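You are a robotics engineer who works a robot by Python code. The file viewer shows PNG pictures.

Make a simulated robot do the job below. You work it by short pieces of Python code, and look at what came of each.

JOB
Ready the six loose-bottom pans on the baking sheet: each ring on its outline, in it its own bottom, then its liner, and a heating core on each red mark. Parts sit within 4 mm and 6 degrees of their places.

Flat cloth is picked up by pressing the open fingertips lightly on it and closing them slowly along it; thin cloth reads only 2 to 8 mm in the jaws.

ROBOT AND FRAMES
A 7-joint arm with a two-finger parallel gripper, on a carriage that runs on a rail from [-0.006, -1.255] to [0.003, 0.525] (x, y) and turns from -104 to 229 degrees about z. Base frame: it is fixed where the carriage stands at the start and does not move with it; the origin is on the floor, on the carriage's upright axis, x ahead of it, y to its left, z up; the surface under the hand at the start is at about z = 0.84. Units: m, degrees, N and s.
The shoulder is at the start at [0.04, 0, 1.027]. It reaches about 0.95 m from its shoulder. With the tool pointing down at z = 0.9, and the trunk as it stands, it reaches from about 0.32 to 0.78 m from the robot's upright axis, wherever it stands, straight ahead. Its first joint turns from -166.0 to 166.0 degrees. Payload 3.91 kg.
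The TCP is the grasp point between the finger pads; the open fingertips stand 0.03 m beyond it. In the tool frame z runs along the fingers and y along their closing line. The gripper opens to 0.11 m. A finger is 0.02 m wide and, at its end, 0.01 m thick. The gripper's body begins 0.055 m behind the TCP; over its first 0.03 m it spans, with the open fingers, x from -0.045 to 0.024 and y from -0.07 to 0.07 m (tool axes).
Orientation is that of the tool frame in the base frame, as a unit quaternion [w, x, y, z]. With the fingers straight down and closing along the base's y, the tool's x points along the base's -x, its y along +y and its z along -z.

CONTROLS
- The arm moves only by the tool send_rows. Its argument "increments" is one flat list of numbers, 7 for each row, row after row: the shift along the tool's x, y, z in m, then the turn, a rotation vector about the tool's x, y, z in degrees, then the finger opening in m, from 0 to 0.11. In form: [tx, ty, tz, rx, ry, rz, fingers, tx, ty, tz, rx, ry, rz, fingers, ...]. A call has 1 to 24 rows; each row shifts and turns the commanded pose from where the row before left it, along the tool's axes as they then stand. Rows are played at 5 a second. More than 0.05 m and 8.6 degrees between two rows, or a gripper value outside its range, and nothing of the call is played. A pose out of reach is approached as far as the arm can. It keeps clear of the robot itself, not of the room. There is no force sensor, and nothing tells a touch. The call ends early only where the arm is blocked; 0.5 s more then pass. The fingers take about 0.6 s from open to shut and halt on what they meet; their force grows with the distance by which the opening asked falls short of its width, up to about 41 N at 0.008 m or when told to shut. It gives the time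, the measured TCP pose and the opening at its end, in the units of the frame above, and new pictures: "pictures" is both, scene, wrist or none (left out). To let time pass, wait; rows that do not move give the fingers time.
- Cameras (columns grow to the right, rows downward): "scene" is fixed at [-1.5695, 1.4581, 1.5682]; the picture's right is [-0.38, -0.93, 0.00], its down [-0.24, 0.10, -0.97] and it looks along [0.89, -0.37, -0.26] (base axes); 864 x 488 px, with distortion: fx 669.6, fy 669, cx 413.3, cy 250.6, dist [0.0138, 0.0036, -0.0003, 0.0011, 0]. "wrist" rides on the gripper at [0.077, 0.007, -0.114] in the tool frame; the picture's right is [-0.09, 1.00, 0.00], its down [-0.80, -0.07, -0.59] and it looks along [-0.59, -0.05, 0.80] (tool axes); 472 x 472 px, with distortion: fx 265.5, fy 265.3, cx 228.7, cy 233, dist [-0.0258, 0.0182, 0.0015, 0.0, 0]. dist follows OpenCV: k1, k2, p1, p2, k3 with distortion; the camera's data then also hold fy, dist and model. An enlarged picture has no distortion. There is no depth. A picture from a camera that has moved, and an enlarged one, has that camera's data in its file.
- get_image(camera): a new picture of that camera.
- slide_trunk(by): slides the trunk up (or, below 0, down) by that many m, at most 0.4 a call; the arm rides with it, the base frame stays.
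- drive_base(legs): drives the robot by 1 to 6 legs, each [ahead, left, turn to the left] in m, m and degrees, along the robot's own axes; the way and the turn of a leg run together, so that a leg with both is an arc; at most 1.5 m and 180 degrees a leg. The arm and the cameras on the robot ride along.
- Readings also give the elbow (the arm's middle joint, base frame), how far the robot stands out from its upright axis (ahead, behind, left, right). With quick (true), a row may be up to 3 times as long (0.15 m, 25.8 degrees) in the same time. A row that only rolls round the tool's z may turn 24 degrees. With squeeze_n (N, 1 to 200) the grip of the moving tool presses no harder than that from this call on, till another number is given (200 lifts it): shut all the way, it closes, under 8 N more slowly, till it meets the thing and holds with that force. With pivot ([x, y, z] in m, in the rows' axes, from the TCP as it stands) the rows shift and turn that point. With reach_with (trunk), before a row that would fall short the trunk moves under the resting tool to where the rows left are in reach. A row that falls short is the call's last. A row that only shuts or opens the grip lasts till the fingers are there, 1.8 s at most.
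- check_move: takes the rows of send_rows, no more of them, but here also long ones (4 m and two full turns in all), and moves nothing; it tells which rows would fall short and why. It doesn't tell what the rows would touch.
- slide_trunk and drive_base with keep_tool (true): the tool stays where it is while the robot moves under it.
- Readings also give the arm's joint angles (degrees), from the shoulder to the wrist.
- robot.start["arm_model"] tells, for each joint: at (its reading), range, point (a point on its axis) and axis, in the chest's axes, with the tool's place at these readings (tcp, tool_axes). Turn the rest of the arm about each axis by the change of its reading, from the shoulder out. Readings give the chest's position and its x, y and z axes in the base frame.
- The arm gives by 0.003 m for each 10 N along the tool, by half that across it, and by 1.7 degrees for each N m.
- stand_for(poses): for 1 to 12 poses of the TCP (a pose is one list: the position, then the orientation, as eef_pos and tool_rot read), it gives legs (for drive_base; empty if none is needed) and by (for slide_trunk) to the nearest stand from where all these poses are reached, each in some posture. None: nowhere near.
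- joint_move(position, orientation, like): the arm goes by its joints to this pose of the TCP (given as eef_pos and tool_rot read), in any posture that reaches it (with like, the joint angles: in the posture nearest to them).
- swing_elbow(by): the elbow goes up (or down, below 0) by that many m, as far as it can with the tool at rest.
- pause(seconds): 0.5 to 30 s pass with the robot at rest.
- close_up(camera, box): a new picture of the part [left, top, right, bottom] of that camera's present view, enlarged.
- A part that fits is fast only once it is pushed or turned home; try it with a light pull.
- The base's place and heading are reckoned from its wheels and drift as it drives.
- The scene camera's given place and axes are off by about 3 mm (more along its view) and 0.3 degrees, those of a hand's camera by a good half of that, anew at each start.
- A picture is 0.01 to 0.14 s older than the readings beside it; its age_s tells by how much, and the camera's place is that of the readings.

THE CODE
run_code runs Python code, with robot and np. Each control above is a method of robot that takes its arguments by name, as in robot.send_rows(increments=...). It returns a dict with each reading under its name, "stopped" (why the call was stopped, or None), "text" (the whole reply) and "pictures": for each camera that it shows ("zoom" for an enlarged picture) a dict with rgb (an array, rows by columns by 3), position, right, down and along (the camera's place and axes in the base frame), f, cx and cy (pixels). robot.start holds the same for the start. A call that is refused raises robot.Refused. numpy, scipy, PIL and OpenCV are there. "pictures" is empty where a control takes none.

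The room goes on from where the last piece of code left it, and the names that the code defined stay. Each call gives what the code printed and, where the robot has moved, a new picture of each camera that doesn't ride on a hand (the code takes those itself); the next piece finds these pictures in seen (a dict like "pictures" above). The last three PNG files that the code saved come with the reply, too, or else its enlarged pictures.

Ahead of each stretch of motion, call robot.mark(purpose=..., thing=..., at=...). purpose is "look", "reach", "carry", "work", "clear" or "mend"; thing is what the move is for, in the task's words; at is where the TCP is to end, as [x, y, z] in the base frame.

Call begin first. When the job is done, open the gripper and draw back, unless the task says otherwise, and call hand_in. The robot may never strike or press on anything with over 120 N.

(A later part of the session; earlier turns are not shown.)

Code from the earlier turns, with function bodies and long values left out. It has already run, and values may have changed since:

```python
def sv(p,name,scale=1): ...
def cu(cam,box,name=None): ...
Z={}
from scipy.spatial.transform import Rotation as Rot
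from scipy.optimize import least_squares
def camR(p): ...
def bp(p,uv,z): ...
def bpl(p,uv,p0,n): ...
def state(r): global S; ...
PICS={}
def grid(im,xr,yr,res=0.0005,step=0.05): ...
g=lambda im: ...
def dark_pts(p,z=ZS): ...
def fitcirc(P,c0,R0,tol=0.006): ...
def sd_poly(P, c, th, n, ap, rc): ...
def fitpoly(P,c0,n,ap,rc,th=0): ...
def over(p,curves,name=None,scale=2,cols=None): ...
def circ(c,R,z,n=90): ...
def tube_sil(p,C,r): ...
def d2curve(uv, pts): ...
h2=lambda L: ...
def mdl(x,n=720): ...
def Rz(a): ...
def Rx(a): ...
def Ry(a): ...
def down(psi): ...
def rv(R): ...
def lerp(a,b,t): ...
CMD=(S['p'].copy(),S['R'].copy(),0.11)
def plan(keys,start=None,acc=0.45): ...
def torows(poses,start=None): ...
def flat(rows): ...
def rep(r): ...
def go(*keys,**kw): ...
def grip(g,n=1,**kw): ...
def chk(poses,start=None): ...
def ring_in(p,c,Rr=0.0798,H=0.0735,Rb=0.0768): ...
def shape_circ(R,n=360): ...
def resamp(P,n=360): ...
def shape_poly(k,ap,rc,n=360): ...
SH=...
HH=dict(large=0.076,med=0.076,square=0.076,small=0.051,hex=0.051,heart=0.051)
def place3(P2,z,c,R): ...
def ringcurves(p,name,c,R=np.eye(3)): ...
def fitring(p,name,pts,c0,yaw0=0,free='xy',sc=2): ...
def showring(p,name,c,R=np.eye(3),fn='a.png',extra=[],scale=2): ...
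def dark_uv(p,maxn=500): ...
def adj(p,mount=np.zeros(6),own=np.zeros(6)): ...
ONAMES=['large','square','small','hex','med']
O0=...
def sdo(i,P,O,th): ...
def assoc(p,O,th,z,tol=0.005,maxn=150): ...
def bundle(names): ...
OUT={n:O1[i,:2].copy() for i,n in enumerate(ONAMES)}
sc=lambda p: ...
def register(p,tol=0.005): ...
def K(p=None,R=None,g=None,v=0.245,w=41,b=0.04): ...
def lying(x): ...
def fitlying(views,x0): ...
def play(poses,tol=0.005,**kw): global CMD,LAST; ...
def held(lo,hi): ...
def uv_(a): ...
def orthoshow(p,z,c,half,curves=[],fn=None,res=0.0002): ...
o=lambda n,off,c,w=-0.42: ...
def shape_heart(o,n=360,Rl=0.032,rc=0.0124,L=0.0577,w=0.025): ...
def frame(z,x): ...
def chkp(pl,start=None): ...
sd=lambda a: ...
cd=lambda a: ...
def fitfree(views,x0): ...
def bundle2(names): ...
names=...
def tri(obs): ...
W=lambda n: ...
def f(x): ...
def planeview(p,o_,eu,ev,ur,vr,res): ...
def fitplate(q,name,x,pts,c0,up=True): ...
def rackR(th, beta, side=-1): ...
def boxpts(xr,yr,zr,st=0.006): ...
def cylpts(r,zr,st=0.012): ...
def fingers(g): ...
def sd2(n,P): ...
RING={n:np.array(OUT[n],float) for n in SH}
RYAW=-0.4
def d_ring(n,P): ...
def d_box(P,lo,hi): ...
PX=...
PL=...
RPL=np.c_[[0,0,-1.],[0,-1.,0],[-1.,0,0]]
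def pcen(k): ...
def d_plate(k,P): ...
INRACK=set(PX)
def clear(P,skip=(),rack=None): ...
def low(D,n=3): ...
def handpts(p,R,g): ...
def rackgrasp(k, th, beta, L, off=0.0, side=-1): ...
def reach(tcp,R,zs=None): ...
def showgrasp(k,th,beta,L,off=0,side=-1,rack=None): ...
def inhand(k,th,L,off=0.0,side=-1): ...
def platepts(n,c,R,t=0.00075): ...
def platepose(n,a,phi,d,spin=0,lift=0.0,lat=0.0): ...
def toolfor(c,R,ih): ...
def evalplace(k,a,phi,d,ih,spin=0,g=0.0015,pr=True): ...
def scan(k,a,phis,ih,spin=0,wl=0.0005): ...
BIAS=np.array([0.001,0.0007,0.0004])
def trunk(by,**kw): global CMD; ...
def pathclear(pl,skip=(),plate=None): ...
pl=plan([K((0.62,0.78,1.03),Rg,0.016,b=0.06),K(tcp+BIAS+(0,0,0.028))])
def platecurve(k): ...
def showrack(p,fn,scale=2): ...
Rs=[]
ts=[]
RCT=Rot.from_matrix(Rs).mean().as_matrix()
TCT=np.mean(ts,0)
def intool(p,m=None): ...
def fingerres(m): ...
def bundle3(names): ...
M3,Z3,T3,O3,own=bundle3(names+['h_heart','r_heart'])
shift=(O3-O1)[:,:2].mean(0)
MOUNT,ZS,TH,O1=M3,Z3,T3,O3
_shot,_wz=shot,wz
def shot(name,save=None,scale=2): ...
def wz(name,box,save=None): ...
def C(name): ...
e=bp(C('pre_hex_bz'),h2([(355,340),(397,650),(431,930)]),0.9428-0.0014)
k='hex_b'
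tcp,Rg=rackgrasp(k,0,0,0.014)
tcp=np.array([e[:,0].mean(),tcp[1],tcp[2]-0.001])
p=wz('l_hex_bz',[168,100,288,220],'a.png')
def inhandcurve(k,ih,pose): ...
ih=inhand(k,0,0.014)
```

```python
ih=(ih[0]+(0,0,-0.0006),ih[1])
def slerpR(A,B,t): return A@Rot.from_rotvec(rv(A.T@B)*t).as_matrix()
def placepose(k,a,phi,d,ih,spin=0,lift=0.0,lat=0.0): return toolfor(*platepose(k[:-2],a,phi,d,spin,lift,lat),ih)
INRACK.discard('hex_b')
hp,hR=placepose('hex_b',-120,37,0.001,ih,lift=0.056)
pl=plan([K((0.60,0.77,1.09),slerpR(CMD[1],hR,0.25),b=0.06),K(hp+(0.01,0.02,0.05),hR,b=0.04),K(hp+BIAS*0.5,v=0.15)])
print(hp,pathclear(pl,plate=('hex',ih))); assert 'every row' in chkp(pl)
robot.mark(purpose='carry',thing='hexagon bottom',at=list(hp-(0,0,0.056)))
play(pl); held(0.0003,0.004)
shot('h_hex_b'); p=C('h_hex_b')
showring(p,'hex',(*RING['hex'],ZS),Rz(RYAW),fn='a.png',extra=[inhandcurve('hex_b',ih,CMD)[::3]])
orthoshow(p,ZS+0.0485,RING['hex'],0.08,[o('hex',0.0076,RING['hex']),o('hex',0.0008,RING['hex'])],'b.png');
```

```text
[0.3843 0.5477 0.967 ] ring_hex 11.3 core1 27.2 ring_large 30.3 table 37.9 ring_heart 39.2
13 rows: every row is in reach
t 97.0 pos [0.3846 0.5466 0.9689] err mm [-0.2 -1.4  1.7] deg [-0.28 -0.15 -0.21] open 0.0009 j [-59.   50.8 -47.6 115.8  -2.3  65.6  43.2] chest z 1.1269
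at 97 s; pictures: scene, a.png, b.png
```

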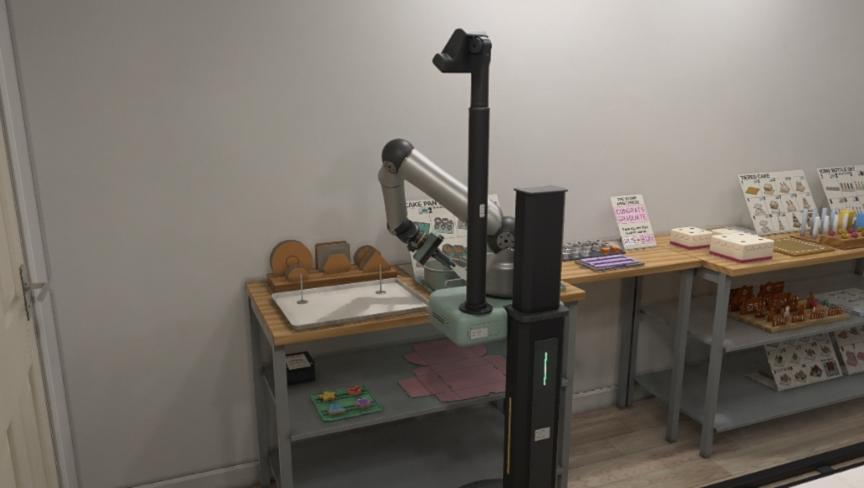

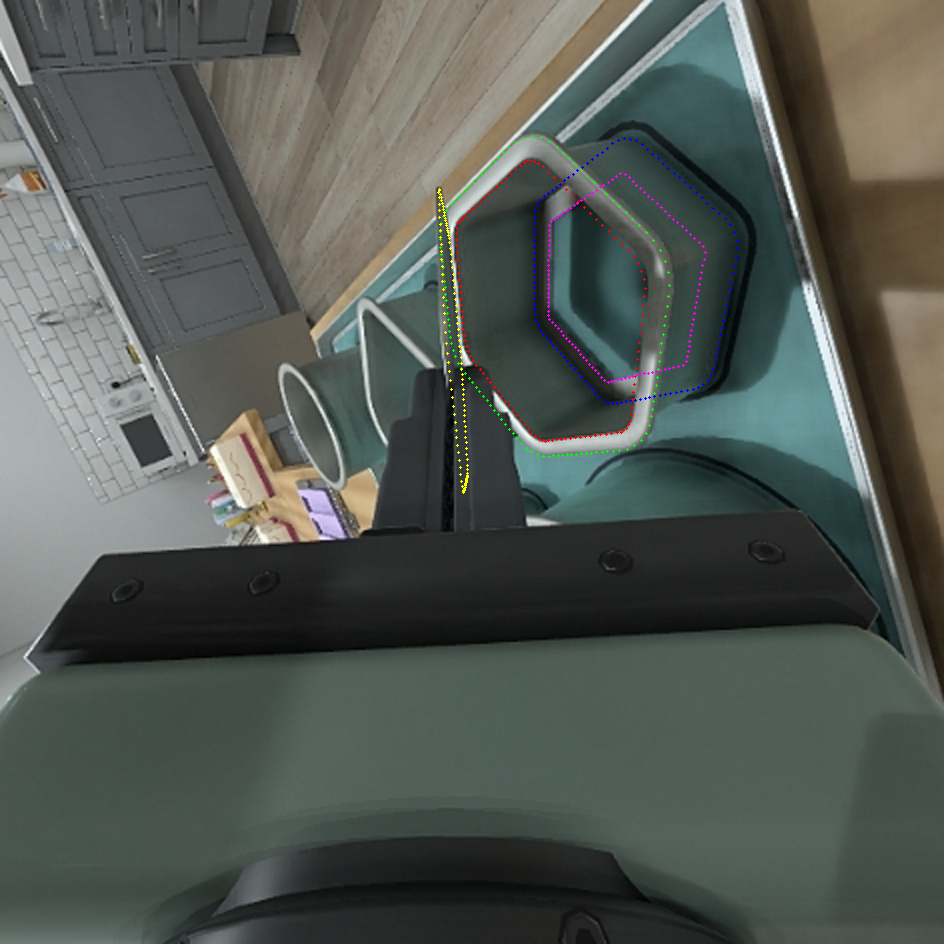

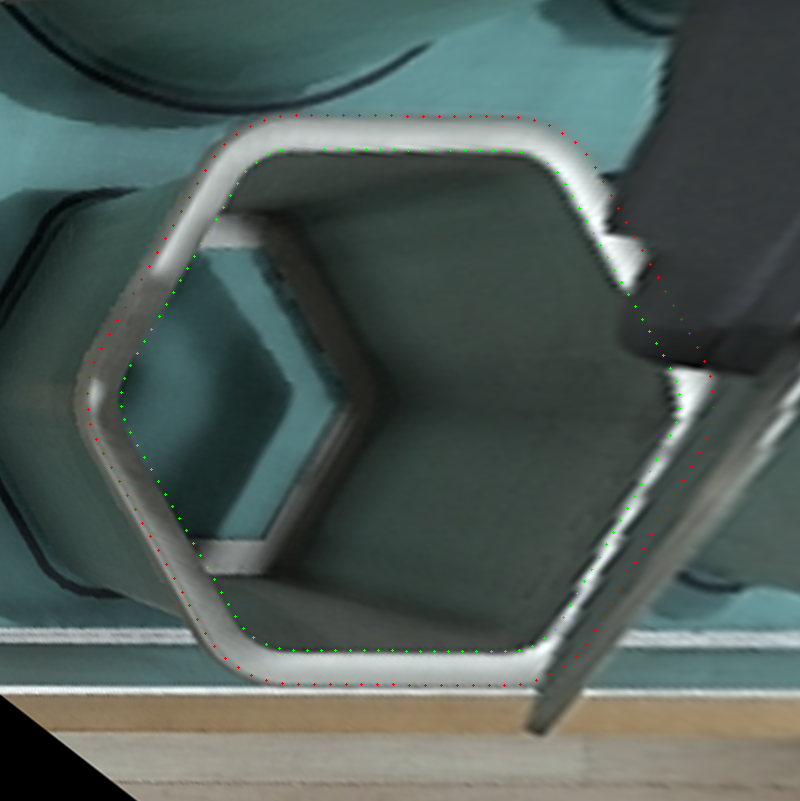

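```python
offs=np.array([0.0003,0.0008,0.0])
p1,_=placepose('hex_b',-120,37,0.001,ih,lift=0.008); p2,_=placepose('hex_b',-120,37,0.003,ih,lift=0.0)
go(K(p1+offs,v=0.07,b=0.004),K(p2+offs,v=0.025))
shot('p_hex_b'); p=C('p_hex_b')
showring(p,'hex',(*RING['hex']+offs[:2],ZS),Rz(RYAW),fn='a.png',extra=[inhandcurve('hex_b',ih,CMD)[::3]])
wz('p_hex_bz',[170,70,330,230]); sv(PICS['p_hex_bz'],'b.png',2)
```

```text
t 98.4 pos [0.3833 0.5461 0.9118] err mm [-0.3 -0.7  0.8] deg [-0.24 -0.01 -0.16] open 0.0009 j [-56.5  57.9 -43.6 114.5   1.7  60.5  44.1] chest z 1.1282
at 98 s; pictures: scene, a.png, b.png
```

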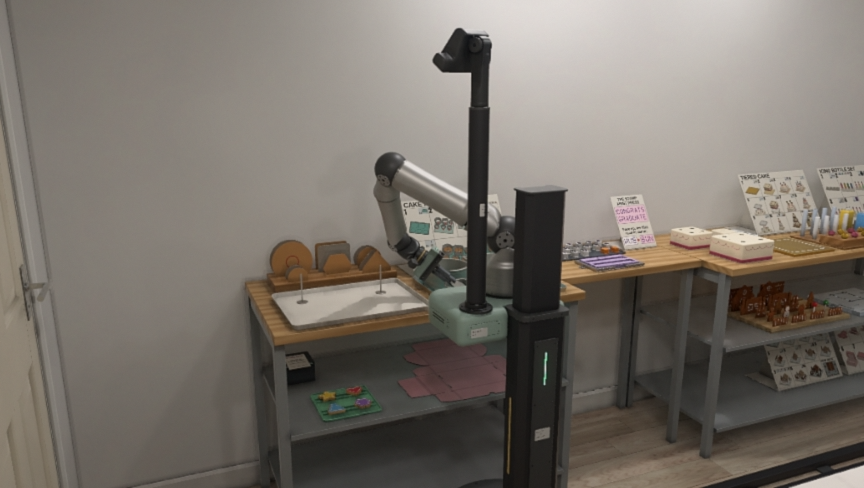

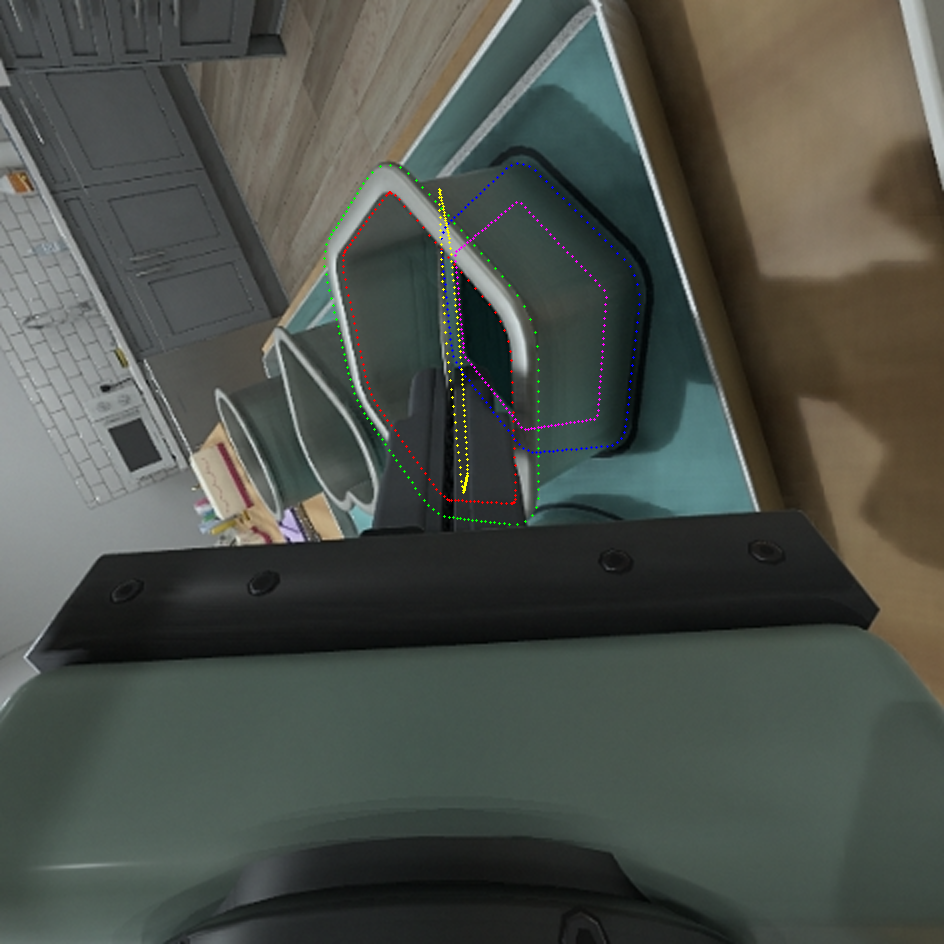

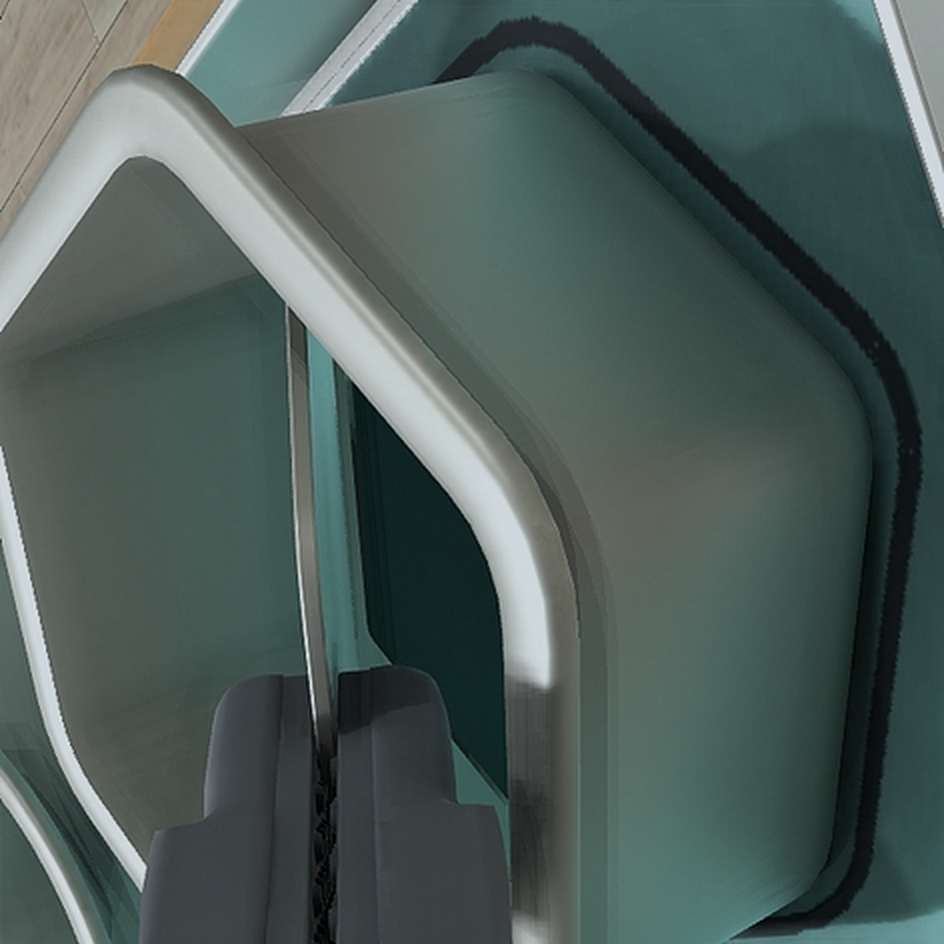

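```python
def release(back=0.035,g=0.005,up=0.002,v=0.1,upside=-1):
    robot.mark(purpose='clear',thing=THING,at=list(CMD[0]-back*CMD[1][:,2]))
    grip(g)
    go(K(CMD[0]-0.018*CMD[1][:,2]+upside*0.0005*CMD[1][:,1],v=v,b=0.005),K(CMD[0]-back*CMD[1][:,2]+upside*up*CMD[1][:,1]+(0,0,0.025),v=0.15))
THING='hexagon bottom'; release(0.04)
shot('r_hex_b'); p=C('r_hex_b')
showring(p,'hex',(*RING['hex']+offs[:2],ZS),Rz(RYAW),fn='a.png')
wz('r_hex_bz',[200,50,380,230]); sv(PICS['r_hex_bz'],'b.png',2)
```

```text
t 99.2 pos [0.3834 0.5462 0.9119] err mm [-0.2 -0.6  0.9] deg [-0.28 -0.15 -0.21] open 0.0056 j [-56.5  57.9 -43.7 114.5   1.7  60.4  44. ] chest z 1.1282 
t 100.4 pos [0.399  0.5737 0.9633] err mm [-0.1  0.4  1.6] deg [-0.28 -0.15 -0.21] open 0.0056 j [-59.1  52.8 -46.  111.2  -0.6  68.8  44.1] chest z 1.1282
at 100 s; pictures: scene, a.png, b.png
```

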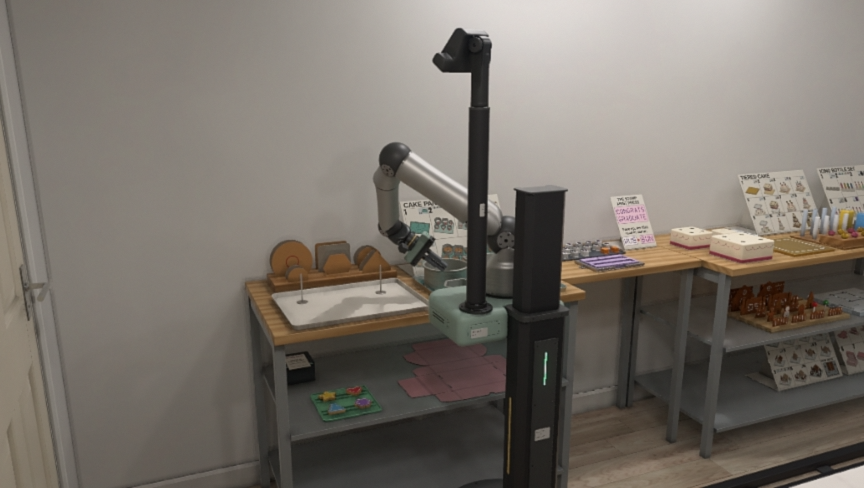

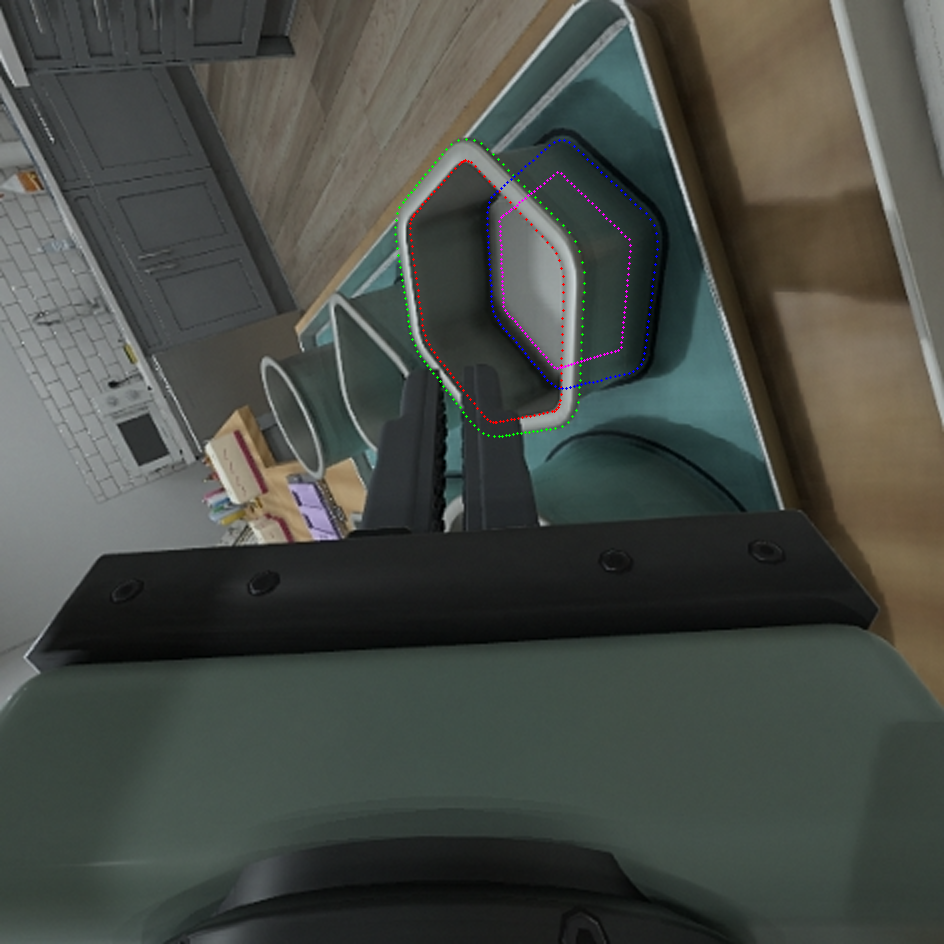

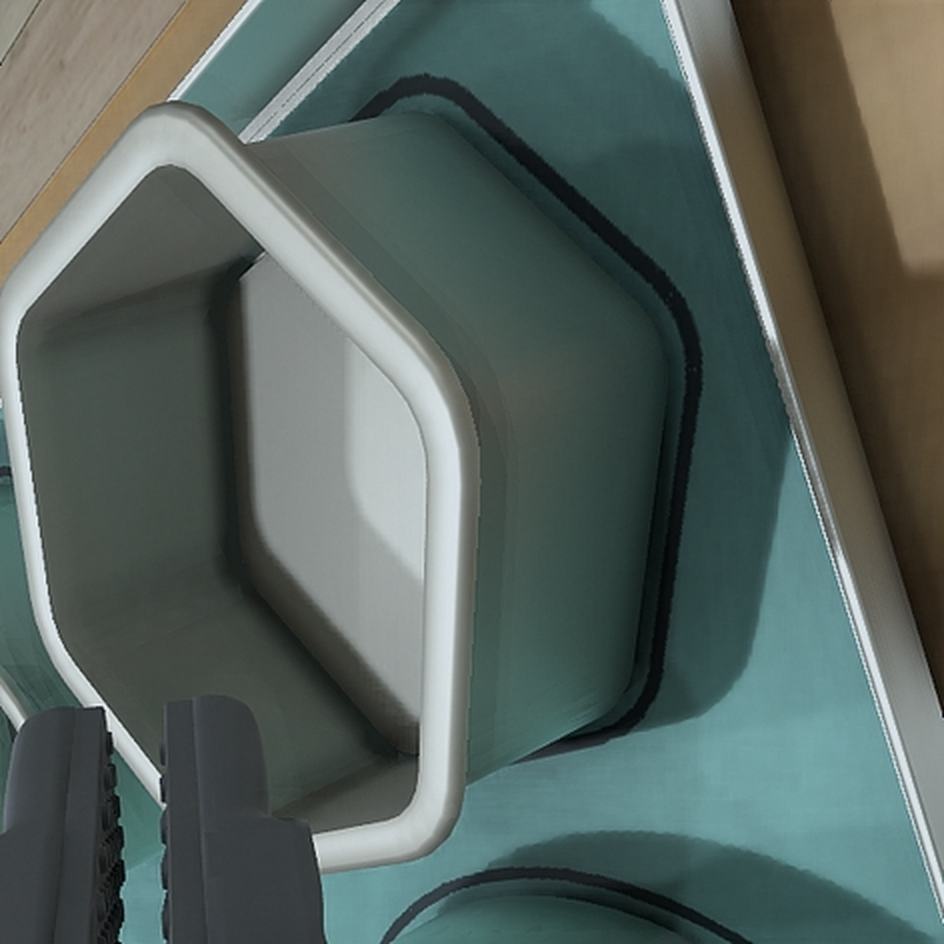

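```python
def showgrasp(k,th,beta,L,off=0,side=-1,rack=None):
    tcp,R=rackgrasp(k,th,beta,L,off,side); d,wz_=reach(tcp,R,1.127); d2,_=reach(tcp+(0,0,0.03),R,1.127); print(k,'th',th,'b',beta,'off',off,'tcp',tcp.round(3),'reach %.3f/%.3f wz %.3f |'%(d,d2,wz_),low(clear(handpts(tcp,R,0.016),(k,),rack),4))
for th,b,off in ((0,8.5,-0.035),(10,5.5,-0.025),(15,4,-0.02),(20,2.5,-0.012)):
    showgrasp('square_b',th,b,0.012,off); ih=inhand('square_b',th,0.012,off); scan('square_b',-90,(42,45),ih); scan('square_b',90,(42,),ih)
for th,b in ((0,10),(12,8)): showgrasp('med_b',th,b,0.012)
for th,b in ((45,16),(50,14),(53,13.5)): showgrasp('large_b',th,b,0.012,rack=INRACK-{'square_b'})
for th,b in ((30,4),(36,2),(40,0)): showgrasp('small_b',th,b,0.012,rack=INRACK-{'square_b','large_b'})
showgrasp('heart_b',0,0,0.014)
```

```text
square_b th 0 b 8.5 off -0.035 tcp [0.751 0.799 0.989] reach 0.736/0.739 wz 1.191 | square_l 19.8 hex_l 25.5 wall 51.5 med_l 60.5
square_b a -90 phi 42 d 15.5: wall 0.5 onlip 8.0 | ring_square 14.4 ring_large 16.0 table 48.7 | wrist [0.561 0.518 1.076] 0.522
square_b a -90 phi 45 d 17.5: wall 0.6 onlip 7.7 | ring_square 18.5 ring_large 25.4 table 53.4 | wrist [0.561 0.506 1.089] 0.521
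square_b a 90 phi 42 d 15.5: wall 0.5 onlip 8.0 | ring_square 14.4 ring_small 40.9 ring_med 46.6 | wrist [0.489 0.126 1.076] 0.600
square_b th 10 b 5.5 off -0.025 tcp [0.752 0.794 0.989] reach 0.733/0.736 wz 1.190 | square_l 20.0 hex_l 26.6 wall 47.0 med_l 60.7
square_b a -90 phi 42 d 15.5: wall 0.5 onlip 8.0 | ring_large 14.3 ring_square 14.4 table 47.7 | wrist [0.601 0.516 1.074] 0.562
square_b a -90 phi 45 d 17.5: wall 0.6 onlip 7.7 | ring_square 18.4 ring_large 23.9 table 52.3 | wrist [0.601 0.503 1.087] 0.562
square_b a 90 phi 42 d 15.5: wall 0.5 onlip 8.0 | ring_square 14.4 ring_med 32.5 ring_small 42.1 | wrist [0.449 0.129 1.074] 0.569
square_b th 15 b 4 off -0.02 tcp [0.753 0.792 0.988] reach 0.732/0.735 wz 1.186 | square_l 20.1 hex_l 27.2 wall 44.8 med_l 60.7
square_b a -90 phi 42 d 15.5: wall 0.5 onlip 8.0 | ring_square 14.2 ring_large 14.3 card 47.1 | wrist [0.621 0.512 1.071] 0.583
square_b a -90 phi 45 d 17.5: wall 0.6 onlip 7.7 | ring_square 17.6 ring_large 23.8 table 51.8 | wrist [0.621 0.5   1.084] 0.582
square_b a 90 phi 42 d 15.5: wall 0.5 onlip 8.0 | ring_square 14.2 ring_med 25.2 ring_small 43.2 | wrist [0.429 0.132 1.071] 0.553
square_b th 20 b 2.5 off -0.012 tcp [0.754 0.792 0.988] reach 0.733/0.736 wz 1.180 | square_l 20.3 hex_l 27.1 wall 42.7 med_l 63.2
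square_b a -90 phi 42 d 15.5: wall 0.5 onlip 8.0 | ring_large 13.7 ring_square 14.1 card 40.3 | wrist [0.638 0.508 1.067] 0.600
square_b a -90 phi 45 d 17.5: wall 0.6 onlip 7.7 | ring_square 18.7 ring_large 23.3 card 45.5 | wrist [0.638 0.496 1.08 ] 0.599
square_b a 90 phi 42 d 15.5: wall 0.5 onlip 8.0 | ring_square 14.1 ring_med 21.0 ring_small 44.0 | wrist [0.412 0.137 1.067] 0.539
med_b th 0 b 10 off 0 tcp [0.791 0.698 0.964] reach 0.736/0.738 wz 1.166 | wall 13.8 med_l 18.7 heart_b 54.4 rack 61.1
med_b th 12 b 8 off 0 tcp [0.791 0.684 0.962] reach 0.732/0.734 wz 1.161 | wall 10.7 med_l 19.3 card 41.1 heart_b 55.4
large_b th 45 b 16 off 0 tcp [0.788 0.925 0.986] reach 0.738/0.739 wz 1.125 | large_l 15.2 wall 23.1 square_l 24.1 hex_l 58.0
large_b th 50 b 14 off 0 tcp [0.789 0.919 0.98 ] reach 0.740/0.739 wz 1.108 | square_l 11.7 large_l 16.2 wall 20.0 hex_l 47.7
large_b th 53 b 13.5 off 0 tcp [0.789 0.916 0.976] reach 0.739/0.738 wz 1.096 | square_l 4.2 large_l 16.6 wall 19.2 hex_l 41.2
small_b th 30 b 4 off 0 tcp [0.713 0.962 0.931] reach 0.739/0.739 wz 1.108 | large_l 6.0 small_l 21.0 rack 28.5 square_l 33.6
small_b th 36 b 2 off 0 tcp [0.714 0.957 0.927] reach 0.736/0.736 wz 1.093 | large_l 6.4 small_l 21.3 hex_l 24.9 square_l 26.5
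small_b th 40 b 0 off 0 tcp [0.715 0.954 0.925] reach 0.738/0.737 wz 1.082 | large_l 6.5 hex_l 16.7 small_l 21.5 square_l 23.0
heart_b th 0 b 0 off 0 tcp [0.715 0.696 0.962] reach 0.696/0.699 wz 1.167 | med_l 20.5 heart_l 21.5 med_b 58.7 rack 62.1
at 100 s; pictures: none, as the robot has not moved
```

```python
k='square_b'; THING='square bottom'; G=dict(th=22,beta=2.0,L=0.013,off=-0.010)
tcp,Rg=rackgrasp(k,**G); pre=tcp-0.028*Rg[:,2]
pl=plan([K((0.52,0.68,1.05),slerpR(CMD[1],Rg,0.45),0.016,b=0.08),K(pre+(-0.03,-0.01,0.02),Rg,b=0.03),K(pre,v=0.12)])
print(reach(pre,Rg,1.127),pathclear(pl)); assert 'every row' in chkp(pl+[(tcp,Rg,0.016),(tcp+(0,0,0.03),Rg,0.016)])
robot.mark(purpose='reach',thing=THING,at=list(tcp))
play(pl)
shot('pre_'+k); showrack(C('pre_'+k),'a.png')
wz('pre_z'+k,[168,60,308,200]); showrack(C('pre_z'+k),'b.png')
```

```text
(np.float64(0.7312491466208001), np.float64(1.2026423578583985)) square_b 12.1 square_l 23.8 wall 43.0 hex_l 48.8 ring_hex 50.2
16 rows: every row is in reach
t 103.8 pos [0.7524 0.7806 1.011 ] err mm [-0.6 -0.5 -1.7] deg [-0.22 -0.07  0.04] open 0.0159 j [-24.1  70.4 -36.   34.2  56.2  78.1  91.1] chest z 1.1287
at 104 s; pictures: scene, a.png, b.png
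```

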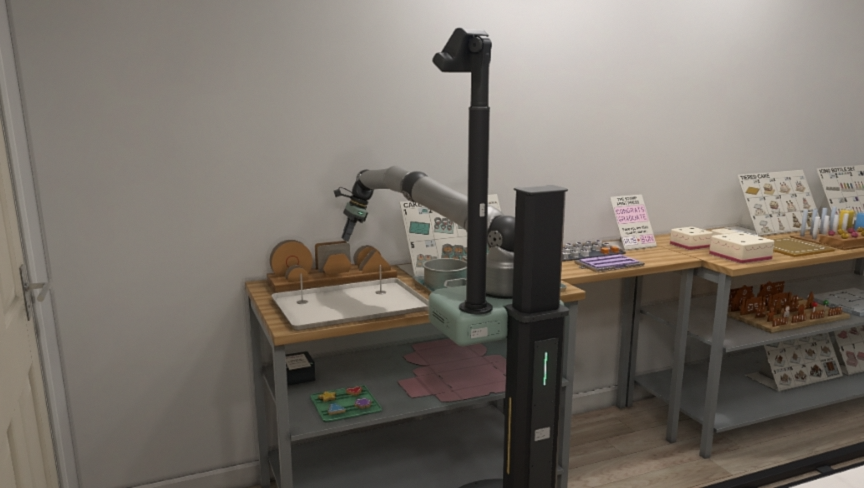

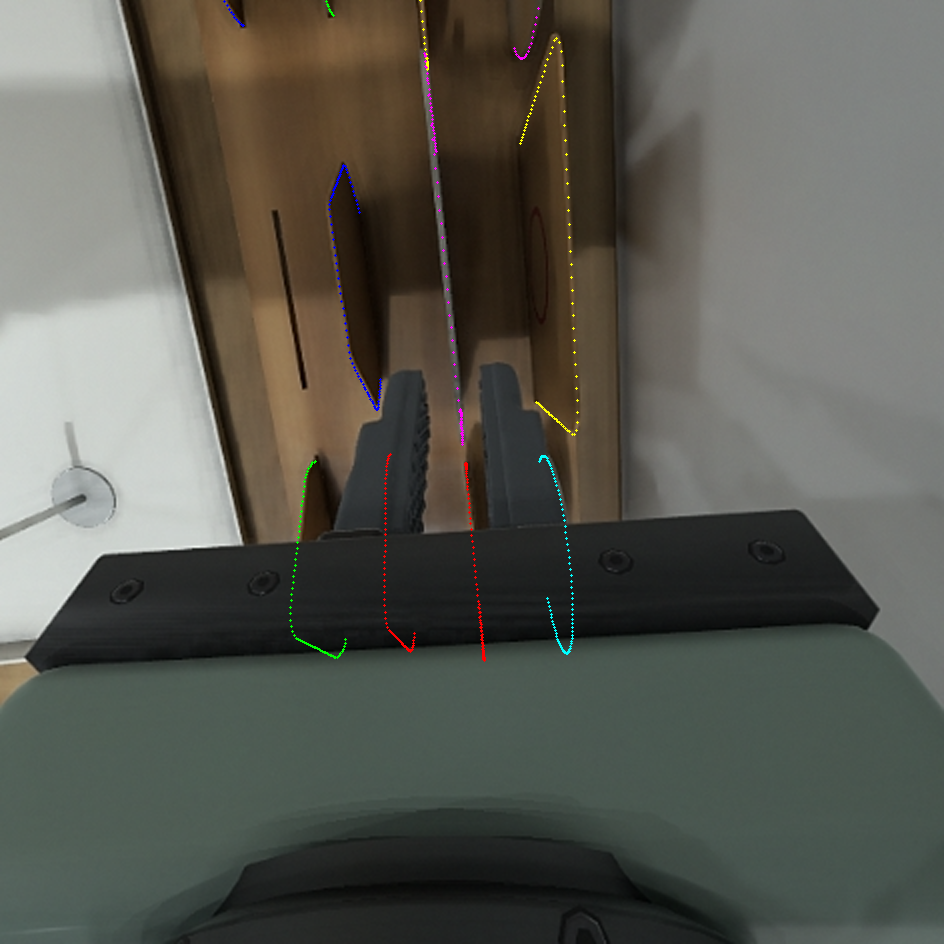

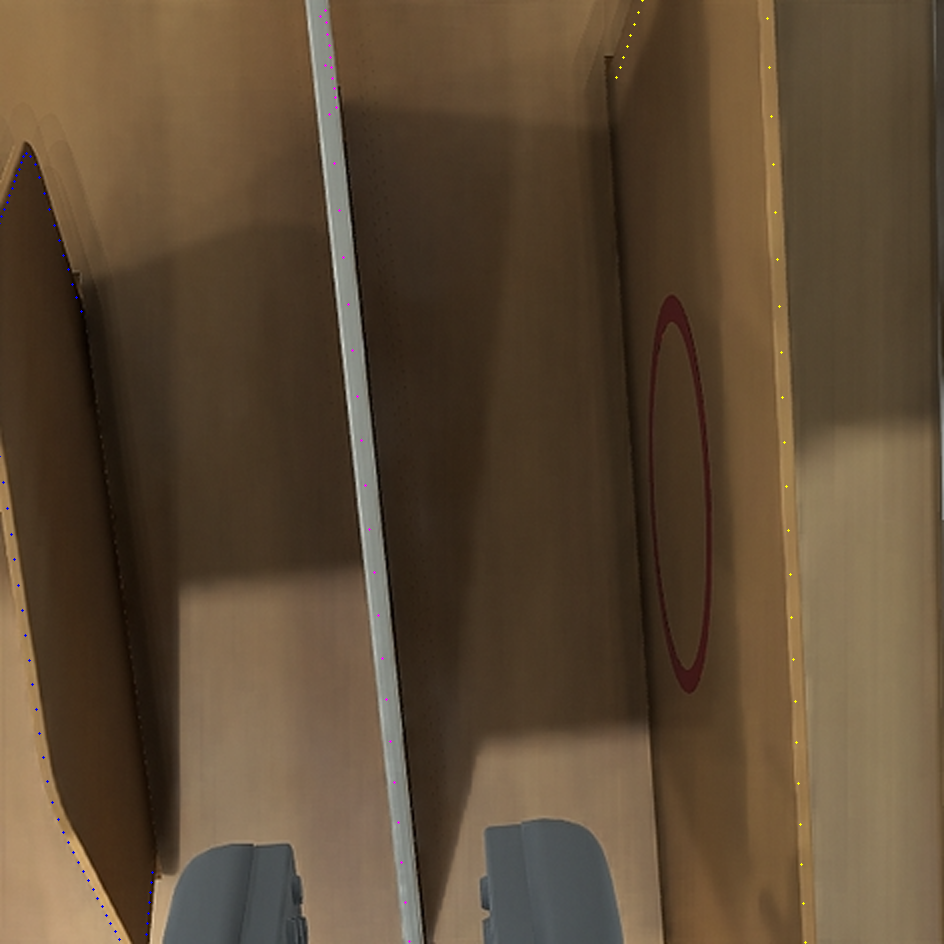

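```python
def pickup(k,tcp,sq=None,dx=-0.012):
    go(K(tcp,v=0.06))
    kw={} if sq is None else dict(squeeze_n=sq)
    grip(0.0,**kw); held(0.0002,0.006); shot('g_'+k)
    robot.mark(purpose='carry',thing=THING,at=[*RING[k[:-2]],0.93])
    go(K(tcp+(0,0,0.032),v=0.05,b=0.006),K(tcp+(dx,0,0.065),v=0.1)); held(0.0002,0.006); INRACK.discard(k)
def checkhand(k,ih,box):
    wz('l_z'+k,[168,40,328,200]); over(C('l_z'+k),[inhandcurve(k,ih,CMD)[::3]],'a.png',1.6)
    Z['l_'+k]=cu('scene',box); over(sc(Z['l_'+k]),[inhandcurve(k,ih,CMD)[::3]]+[platecurve(j)[::4] for j in sorted(INRACK)],'b.png',1.5,cols=[(255,0,0)]+[(0,255,0)]*12)
pickup(k,tcp,dx=-0.006)
ih=inhand(k,G['th'],G['L'],G['off']); checkhand(k,ih,[290,195,400,285])
```

```text
t 105.0 pos [0.7543 0.7924 0.9877] err mm [0.3 0.8 1. ] deg [-0.16 -0.13 -0.05] open 0.0159 j [-24.4  72.7 -35.2  33.2  56.3  76.1  91.5] chest z 1.1287 
t 105.6 pos [0.7538 0.7924 0.9878] err mm [-0.2  0.8  1.1] deg [-0.08  0.04  0.31] open 0.001 j [-24.3  72.9 -35.2  32.8  56.2  76.5  91.4] chest z 1.1287 
t 107.4 pos [0.7477 0.7899 1.0532] err mm [-0.3 -1.7  1.5] deg [-0.06 -0.2  -0.15] open 0.0009 j [-24.5  67.8 -35.4  32.6  54.3  80.7  94. ] chest z 1.1286
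at 107 s; pictures: scene, a.png, b.png
```

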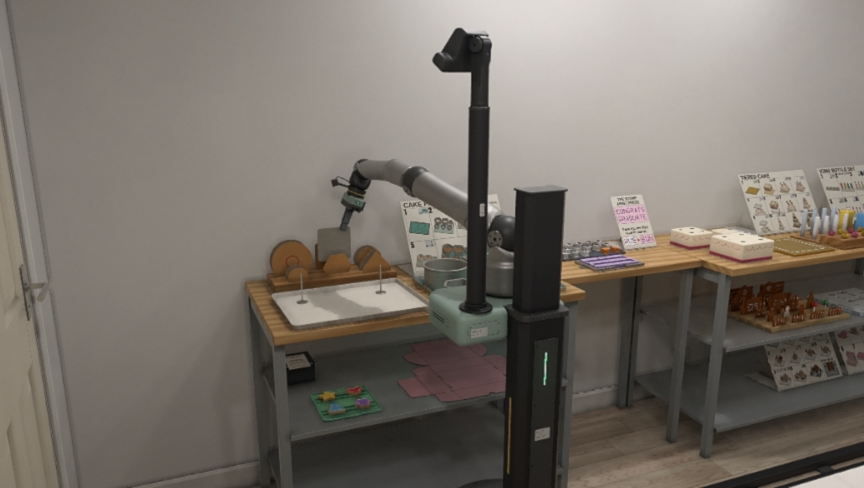

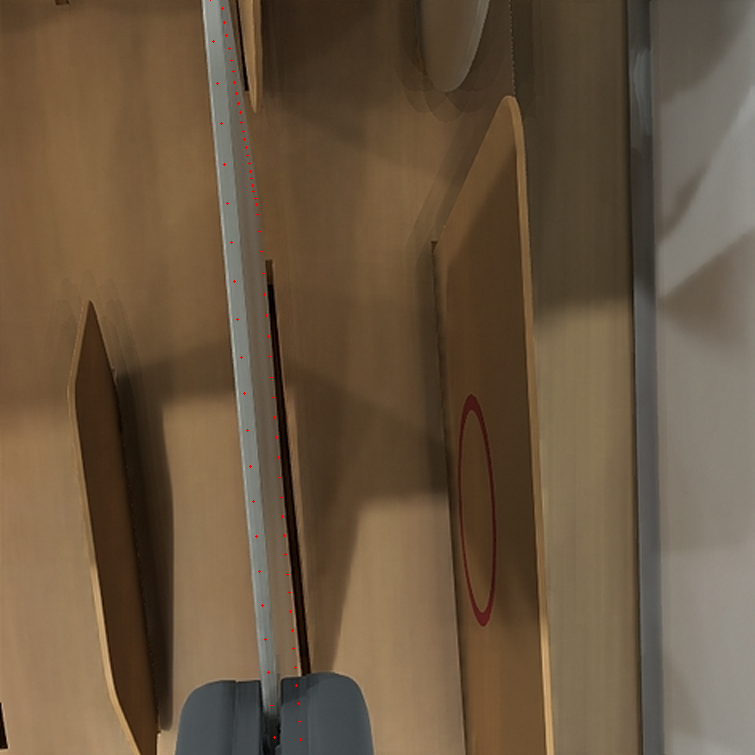

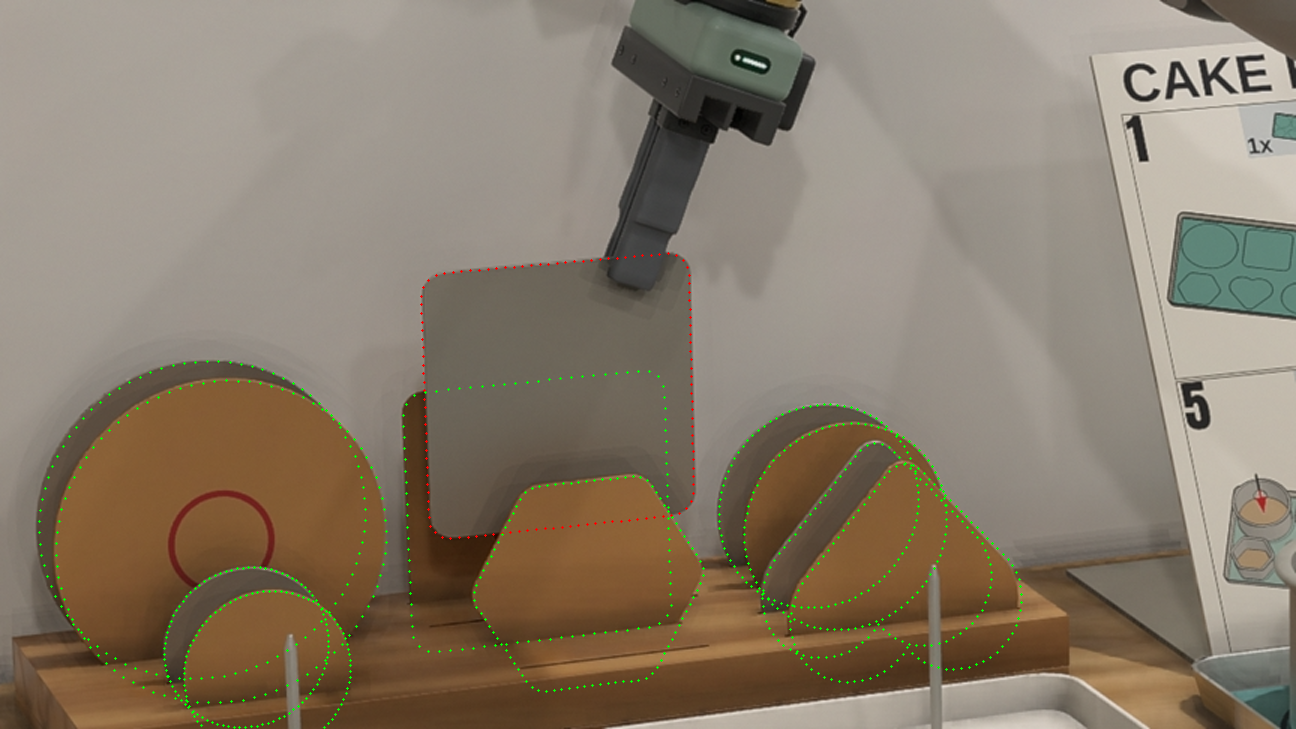

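```python
def hover(k,a,phi,d,ih,spin,via,extra=0.005):
    n=k[:-2]; hp,hR=placepose(k,a,phi,d,ih,spin,lift=HH[n]+extra)
    keys=[K(p_,slerpR(CMD[1],hR,t) if np.isscalar(t) else t,b=b_) for p_,t,b_ in via]+[K(hp+(0,0,0.035),hR,b=0.03),K(hp,v=0.15)]
    pl=plan(keys); print(hp,pathclear(pl,plate=(n,ih)),'max reach %.3f'%max(reach(q[0],q[1],S['chest'][2])[0] for q in pl)); return pl,hp
def seering(k,ih,name):
    n=k[:-2]; shot(name); p=C(name); c0=RING[n]+((-0.02,0) if n=='heart' else (0,0))
    showring(p,n,(*RING[n],ZS),Rz(RYAW),fn='a.png',extra=[inhandcurve(k,ih,CMD)[::3]])
    orthoshow(p,ZS+HH[n]-0.0025,c0,0.095 if n=='large' else 0.08,[o(n,0.0076,RING[n]),o(n,0.0008,RING[n])],'b.png')
pl,hp=hover(k,-90,43,0.010,ih,0,[((0.722,0.785,1.105),Rx(18)@Ry(-12)@down(-90),0.03),((0.61,0.66,1.12),0.45,0.08)])
assert 'every row' in chkp(pl)
```

```text
[0.5675 0.3689 1.0205] ring_square 10.4 hex_l 16.8 large_l 24.0 heart_l 28.6 med_l 29.9 max reach 0.723
17 rows: every row is in reach
at 107 s; pictures: scene
```

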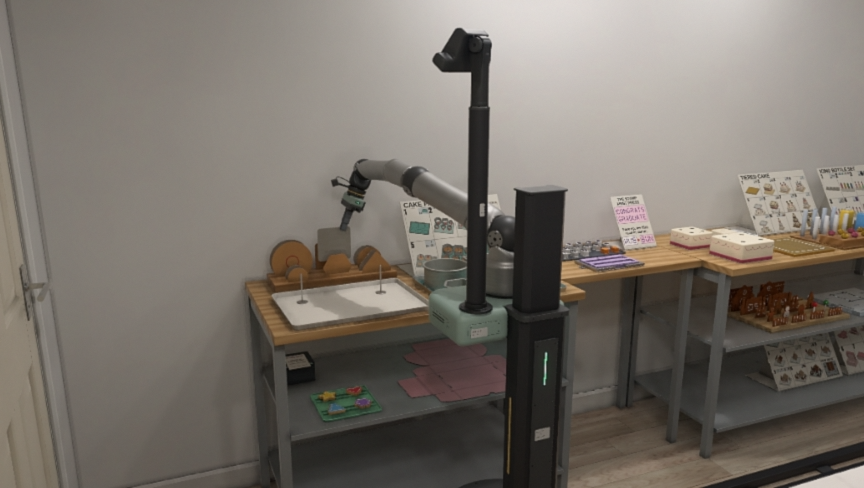

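```python
play(pl); held(0.0002,0.004); seering(k,ih,'h_'+k)
```

```text
t 111.1 pos [0.5654 0.3686 1.0212] err mm [-2.1 -0.3  0.7] deg [ 0.21  0.05 -0.28] open 0.0009 j [-27.3  57.6 -48.2  83.6  -8.4  70.2   3.7] chest z 1.1265
at 111 s; pictures: scene, a.png, b.png
```

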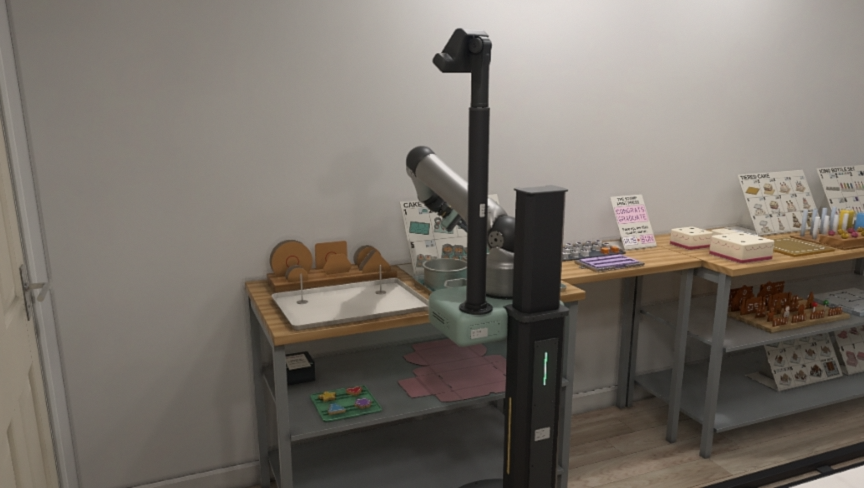

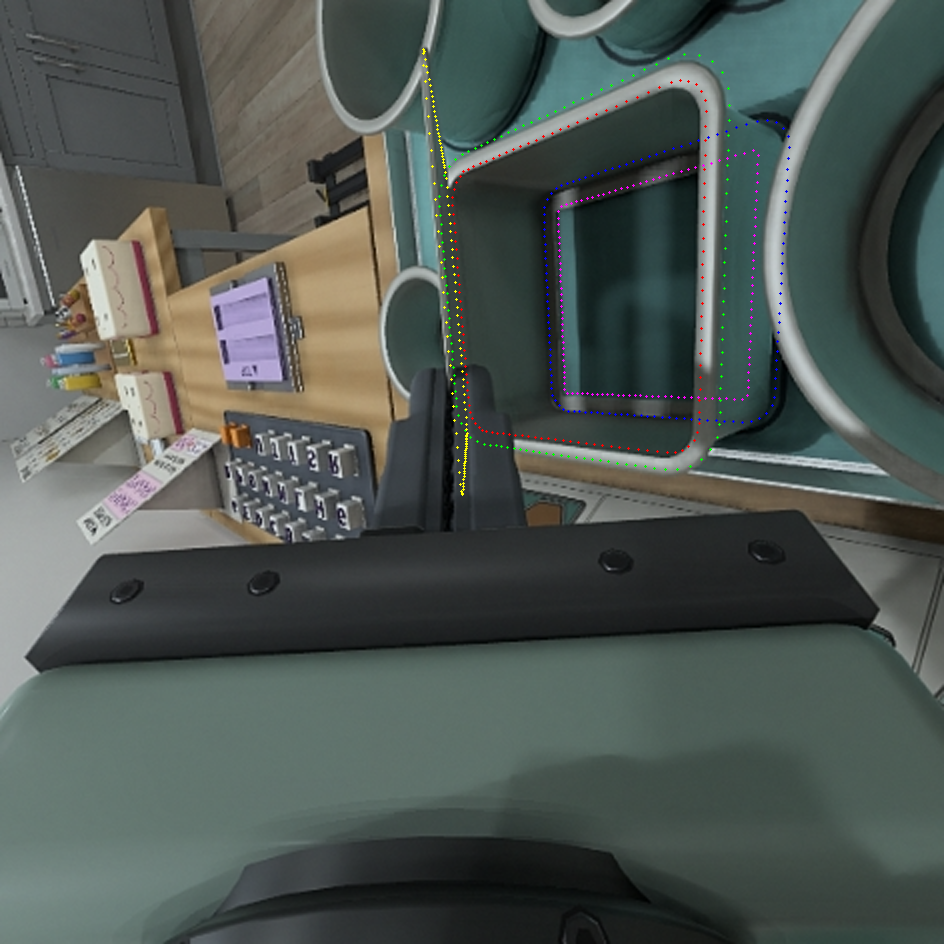

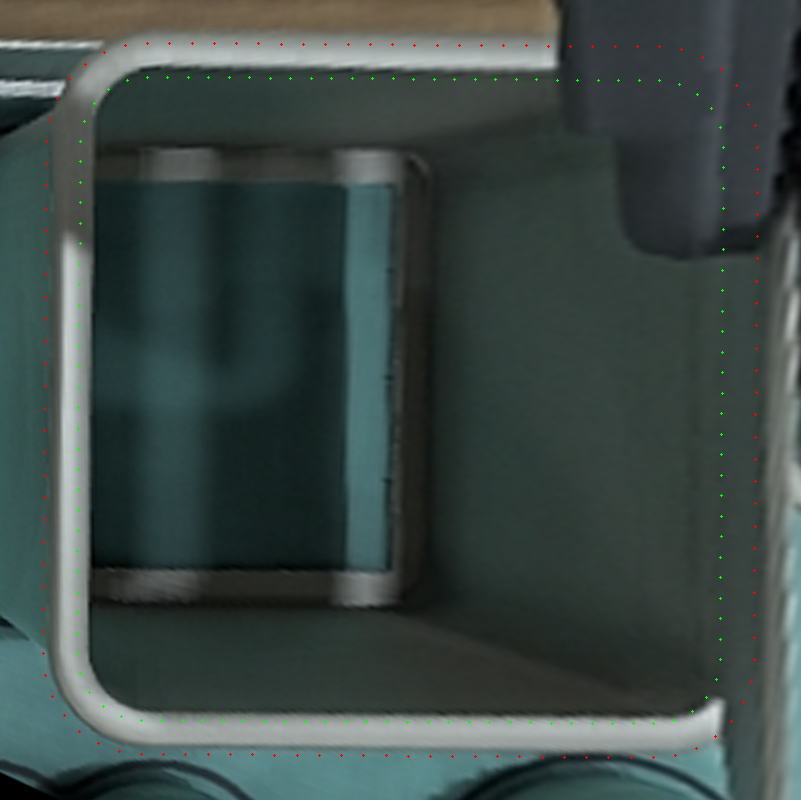

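```python
def insert(k,a,phi,d0,d1,ih,spin,offs,lift=0.0,box=[170,40,370,240]):
    n=k[:-2]; offs=np.array(offs)
    p0,_=placepose(k,a,phi,d0,ih,spin,lift=HH[n]-0.002); p1,_=placepose(k,a,phi,d0,ih,spin,lift=lift+0.008); p2,_=placepose(k,a,phi,d1,ih,spin,lift=lift)
    go(K(p0+offs,v=0.04,b=0.003),K(p1+offs,v=0.08,b=0.004),K(p2+offs,v=0.025))
    shot('p_'+k); showring(C('p_'+k),n,(*RING[n]+offs[:2],ZS),Rz(RYAW),fn='a.png',extra=[inhandcurve(k,ih,CMD)[::3]])
    sv(wz('p_z'+k,box),'b.png',2)
offs=np.array([0.0018,-0.0018,0]); insert(k,-90,43,0.010,0.012,ih,0,offs)
```

```text
t 112.9 pos [0.5692 0.3658 0.94  ] err mm [-0.1  0.7  0.5] deg [-0.1  -0.09 -0.17] open 0.0009 j [-25.   65.4 -44.7  82.2  -6.4  65.3   7.8] chest z 1.1266
at 113 s; pictures: scene, a.png, b.png
```

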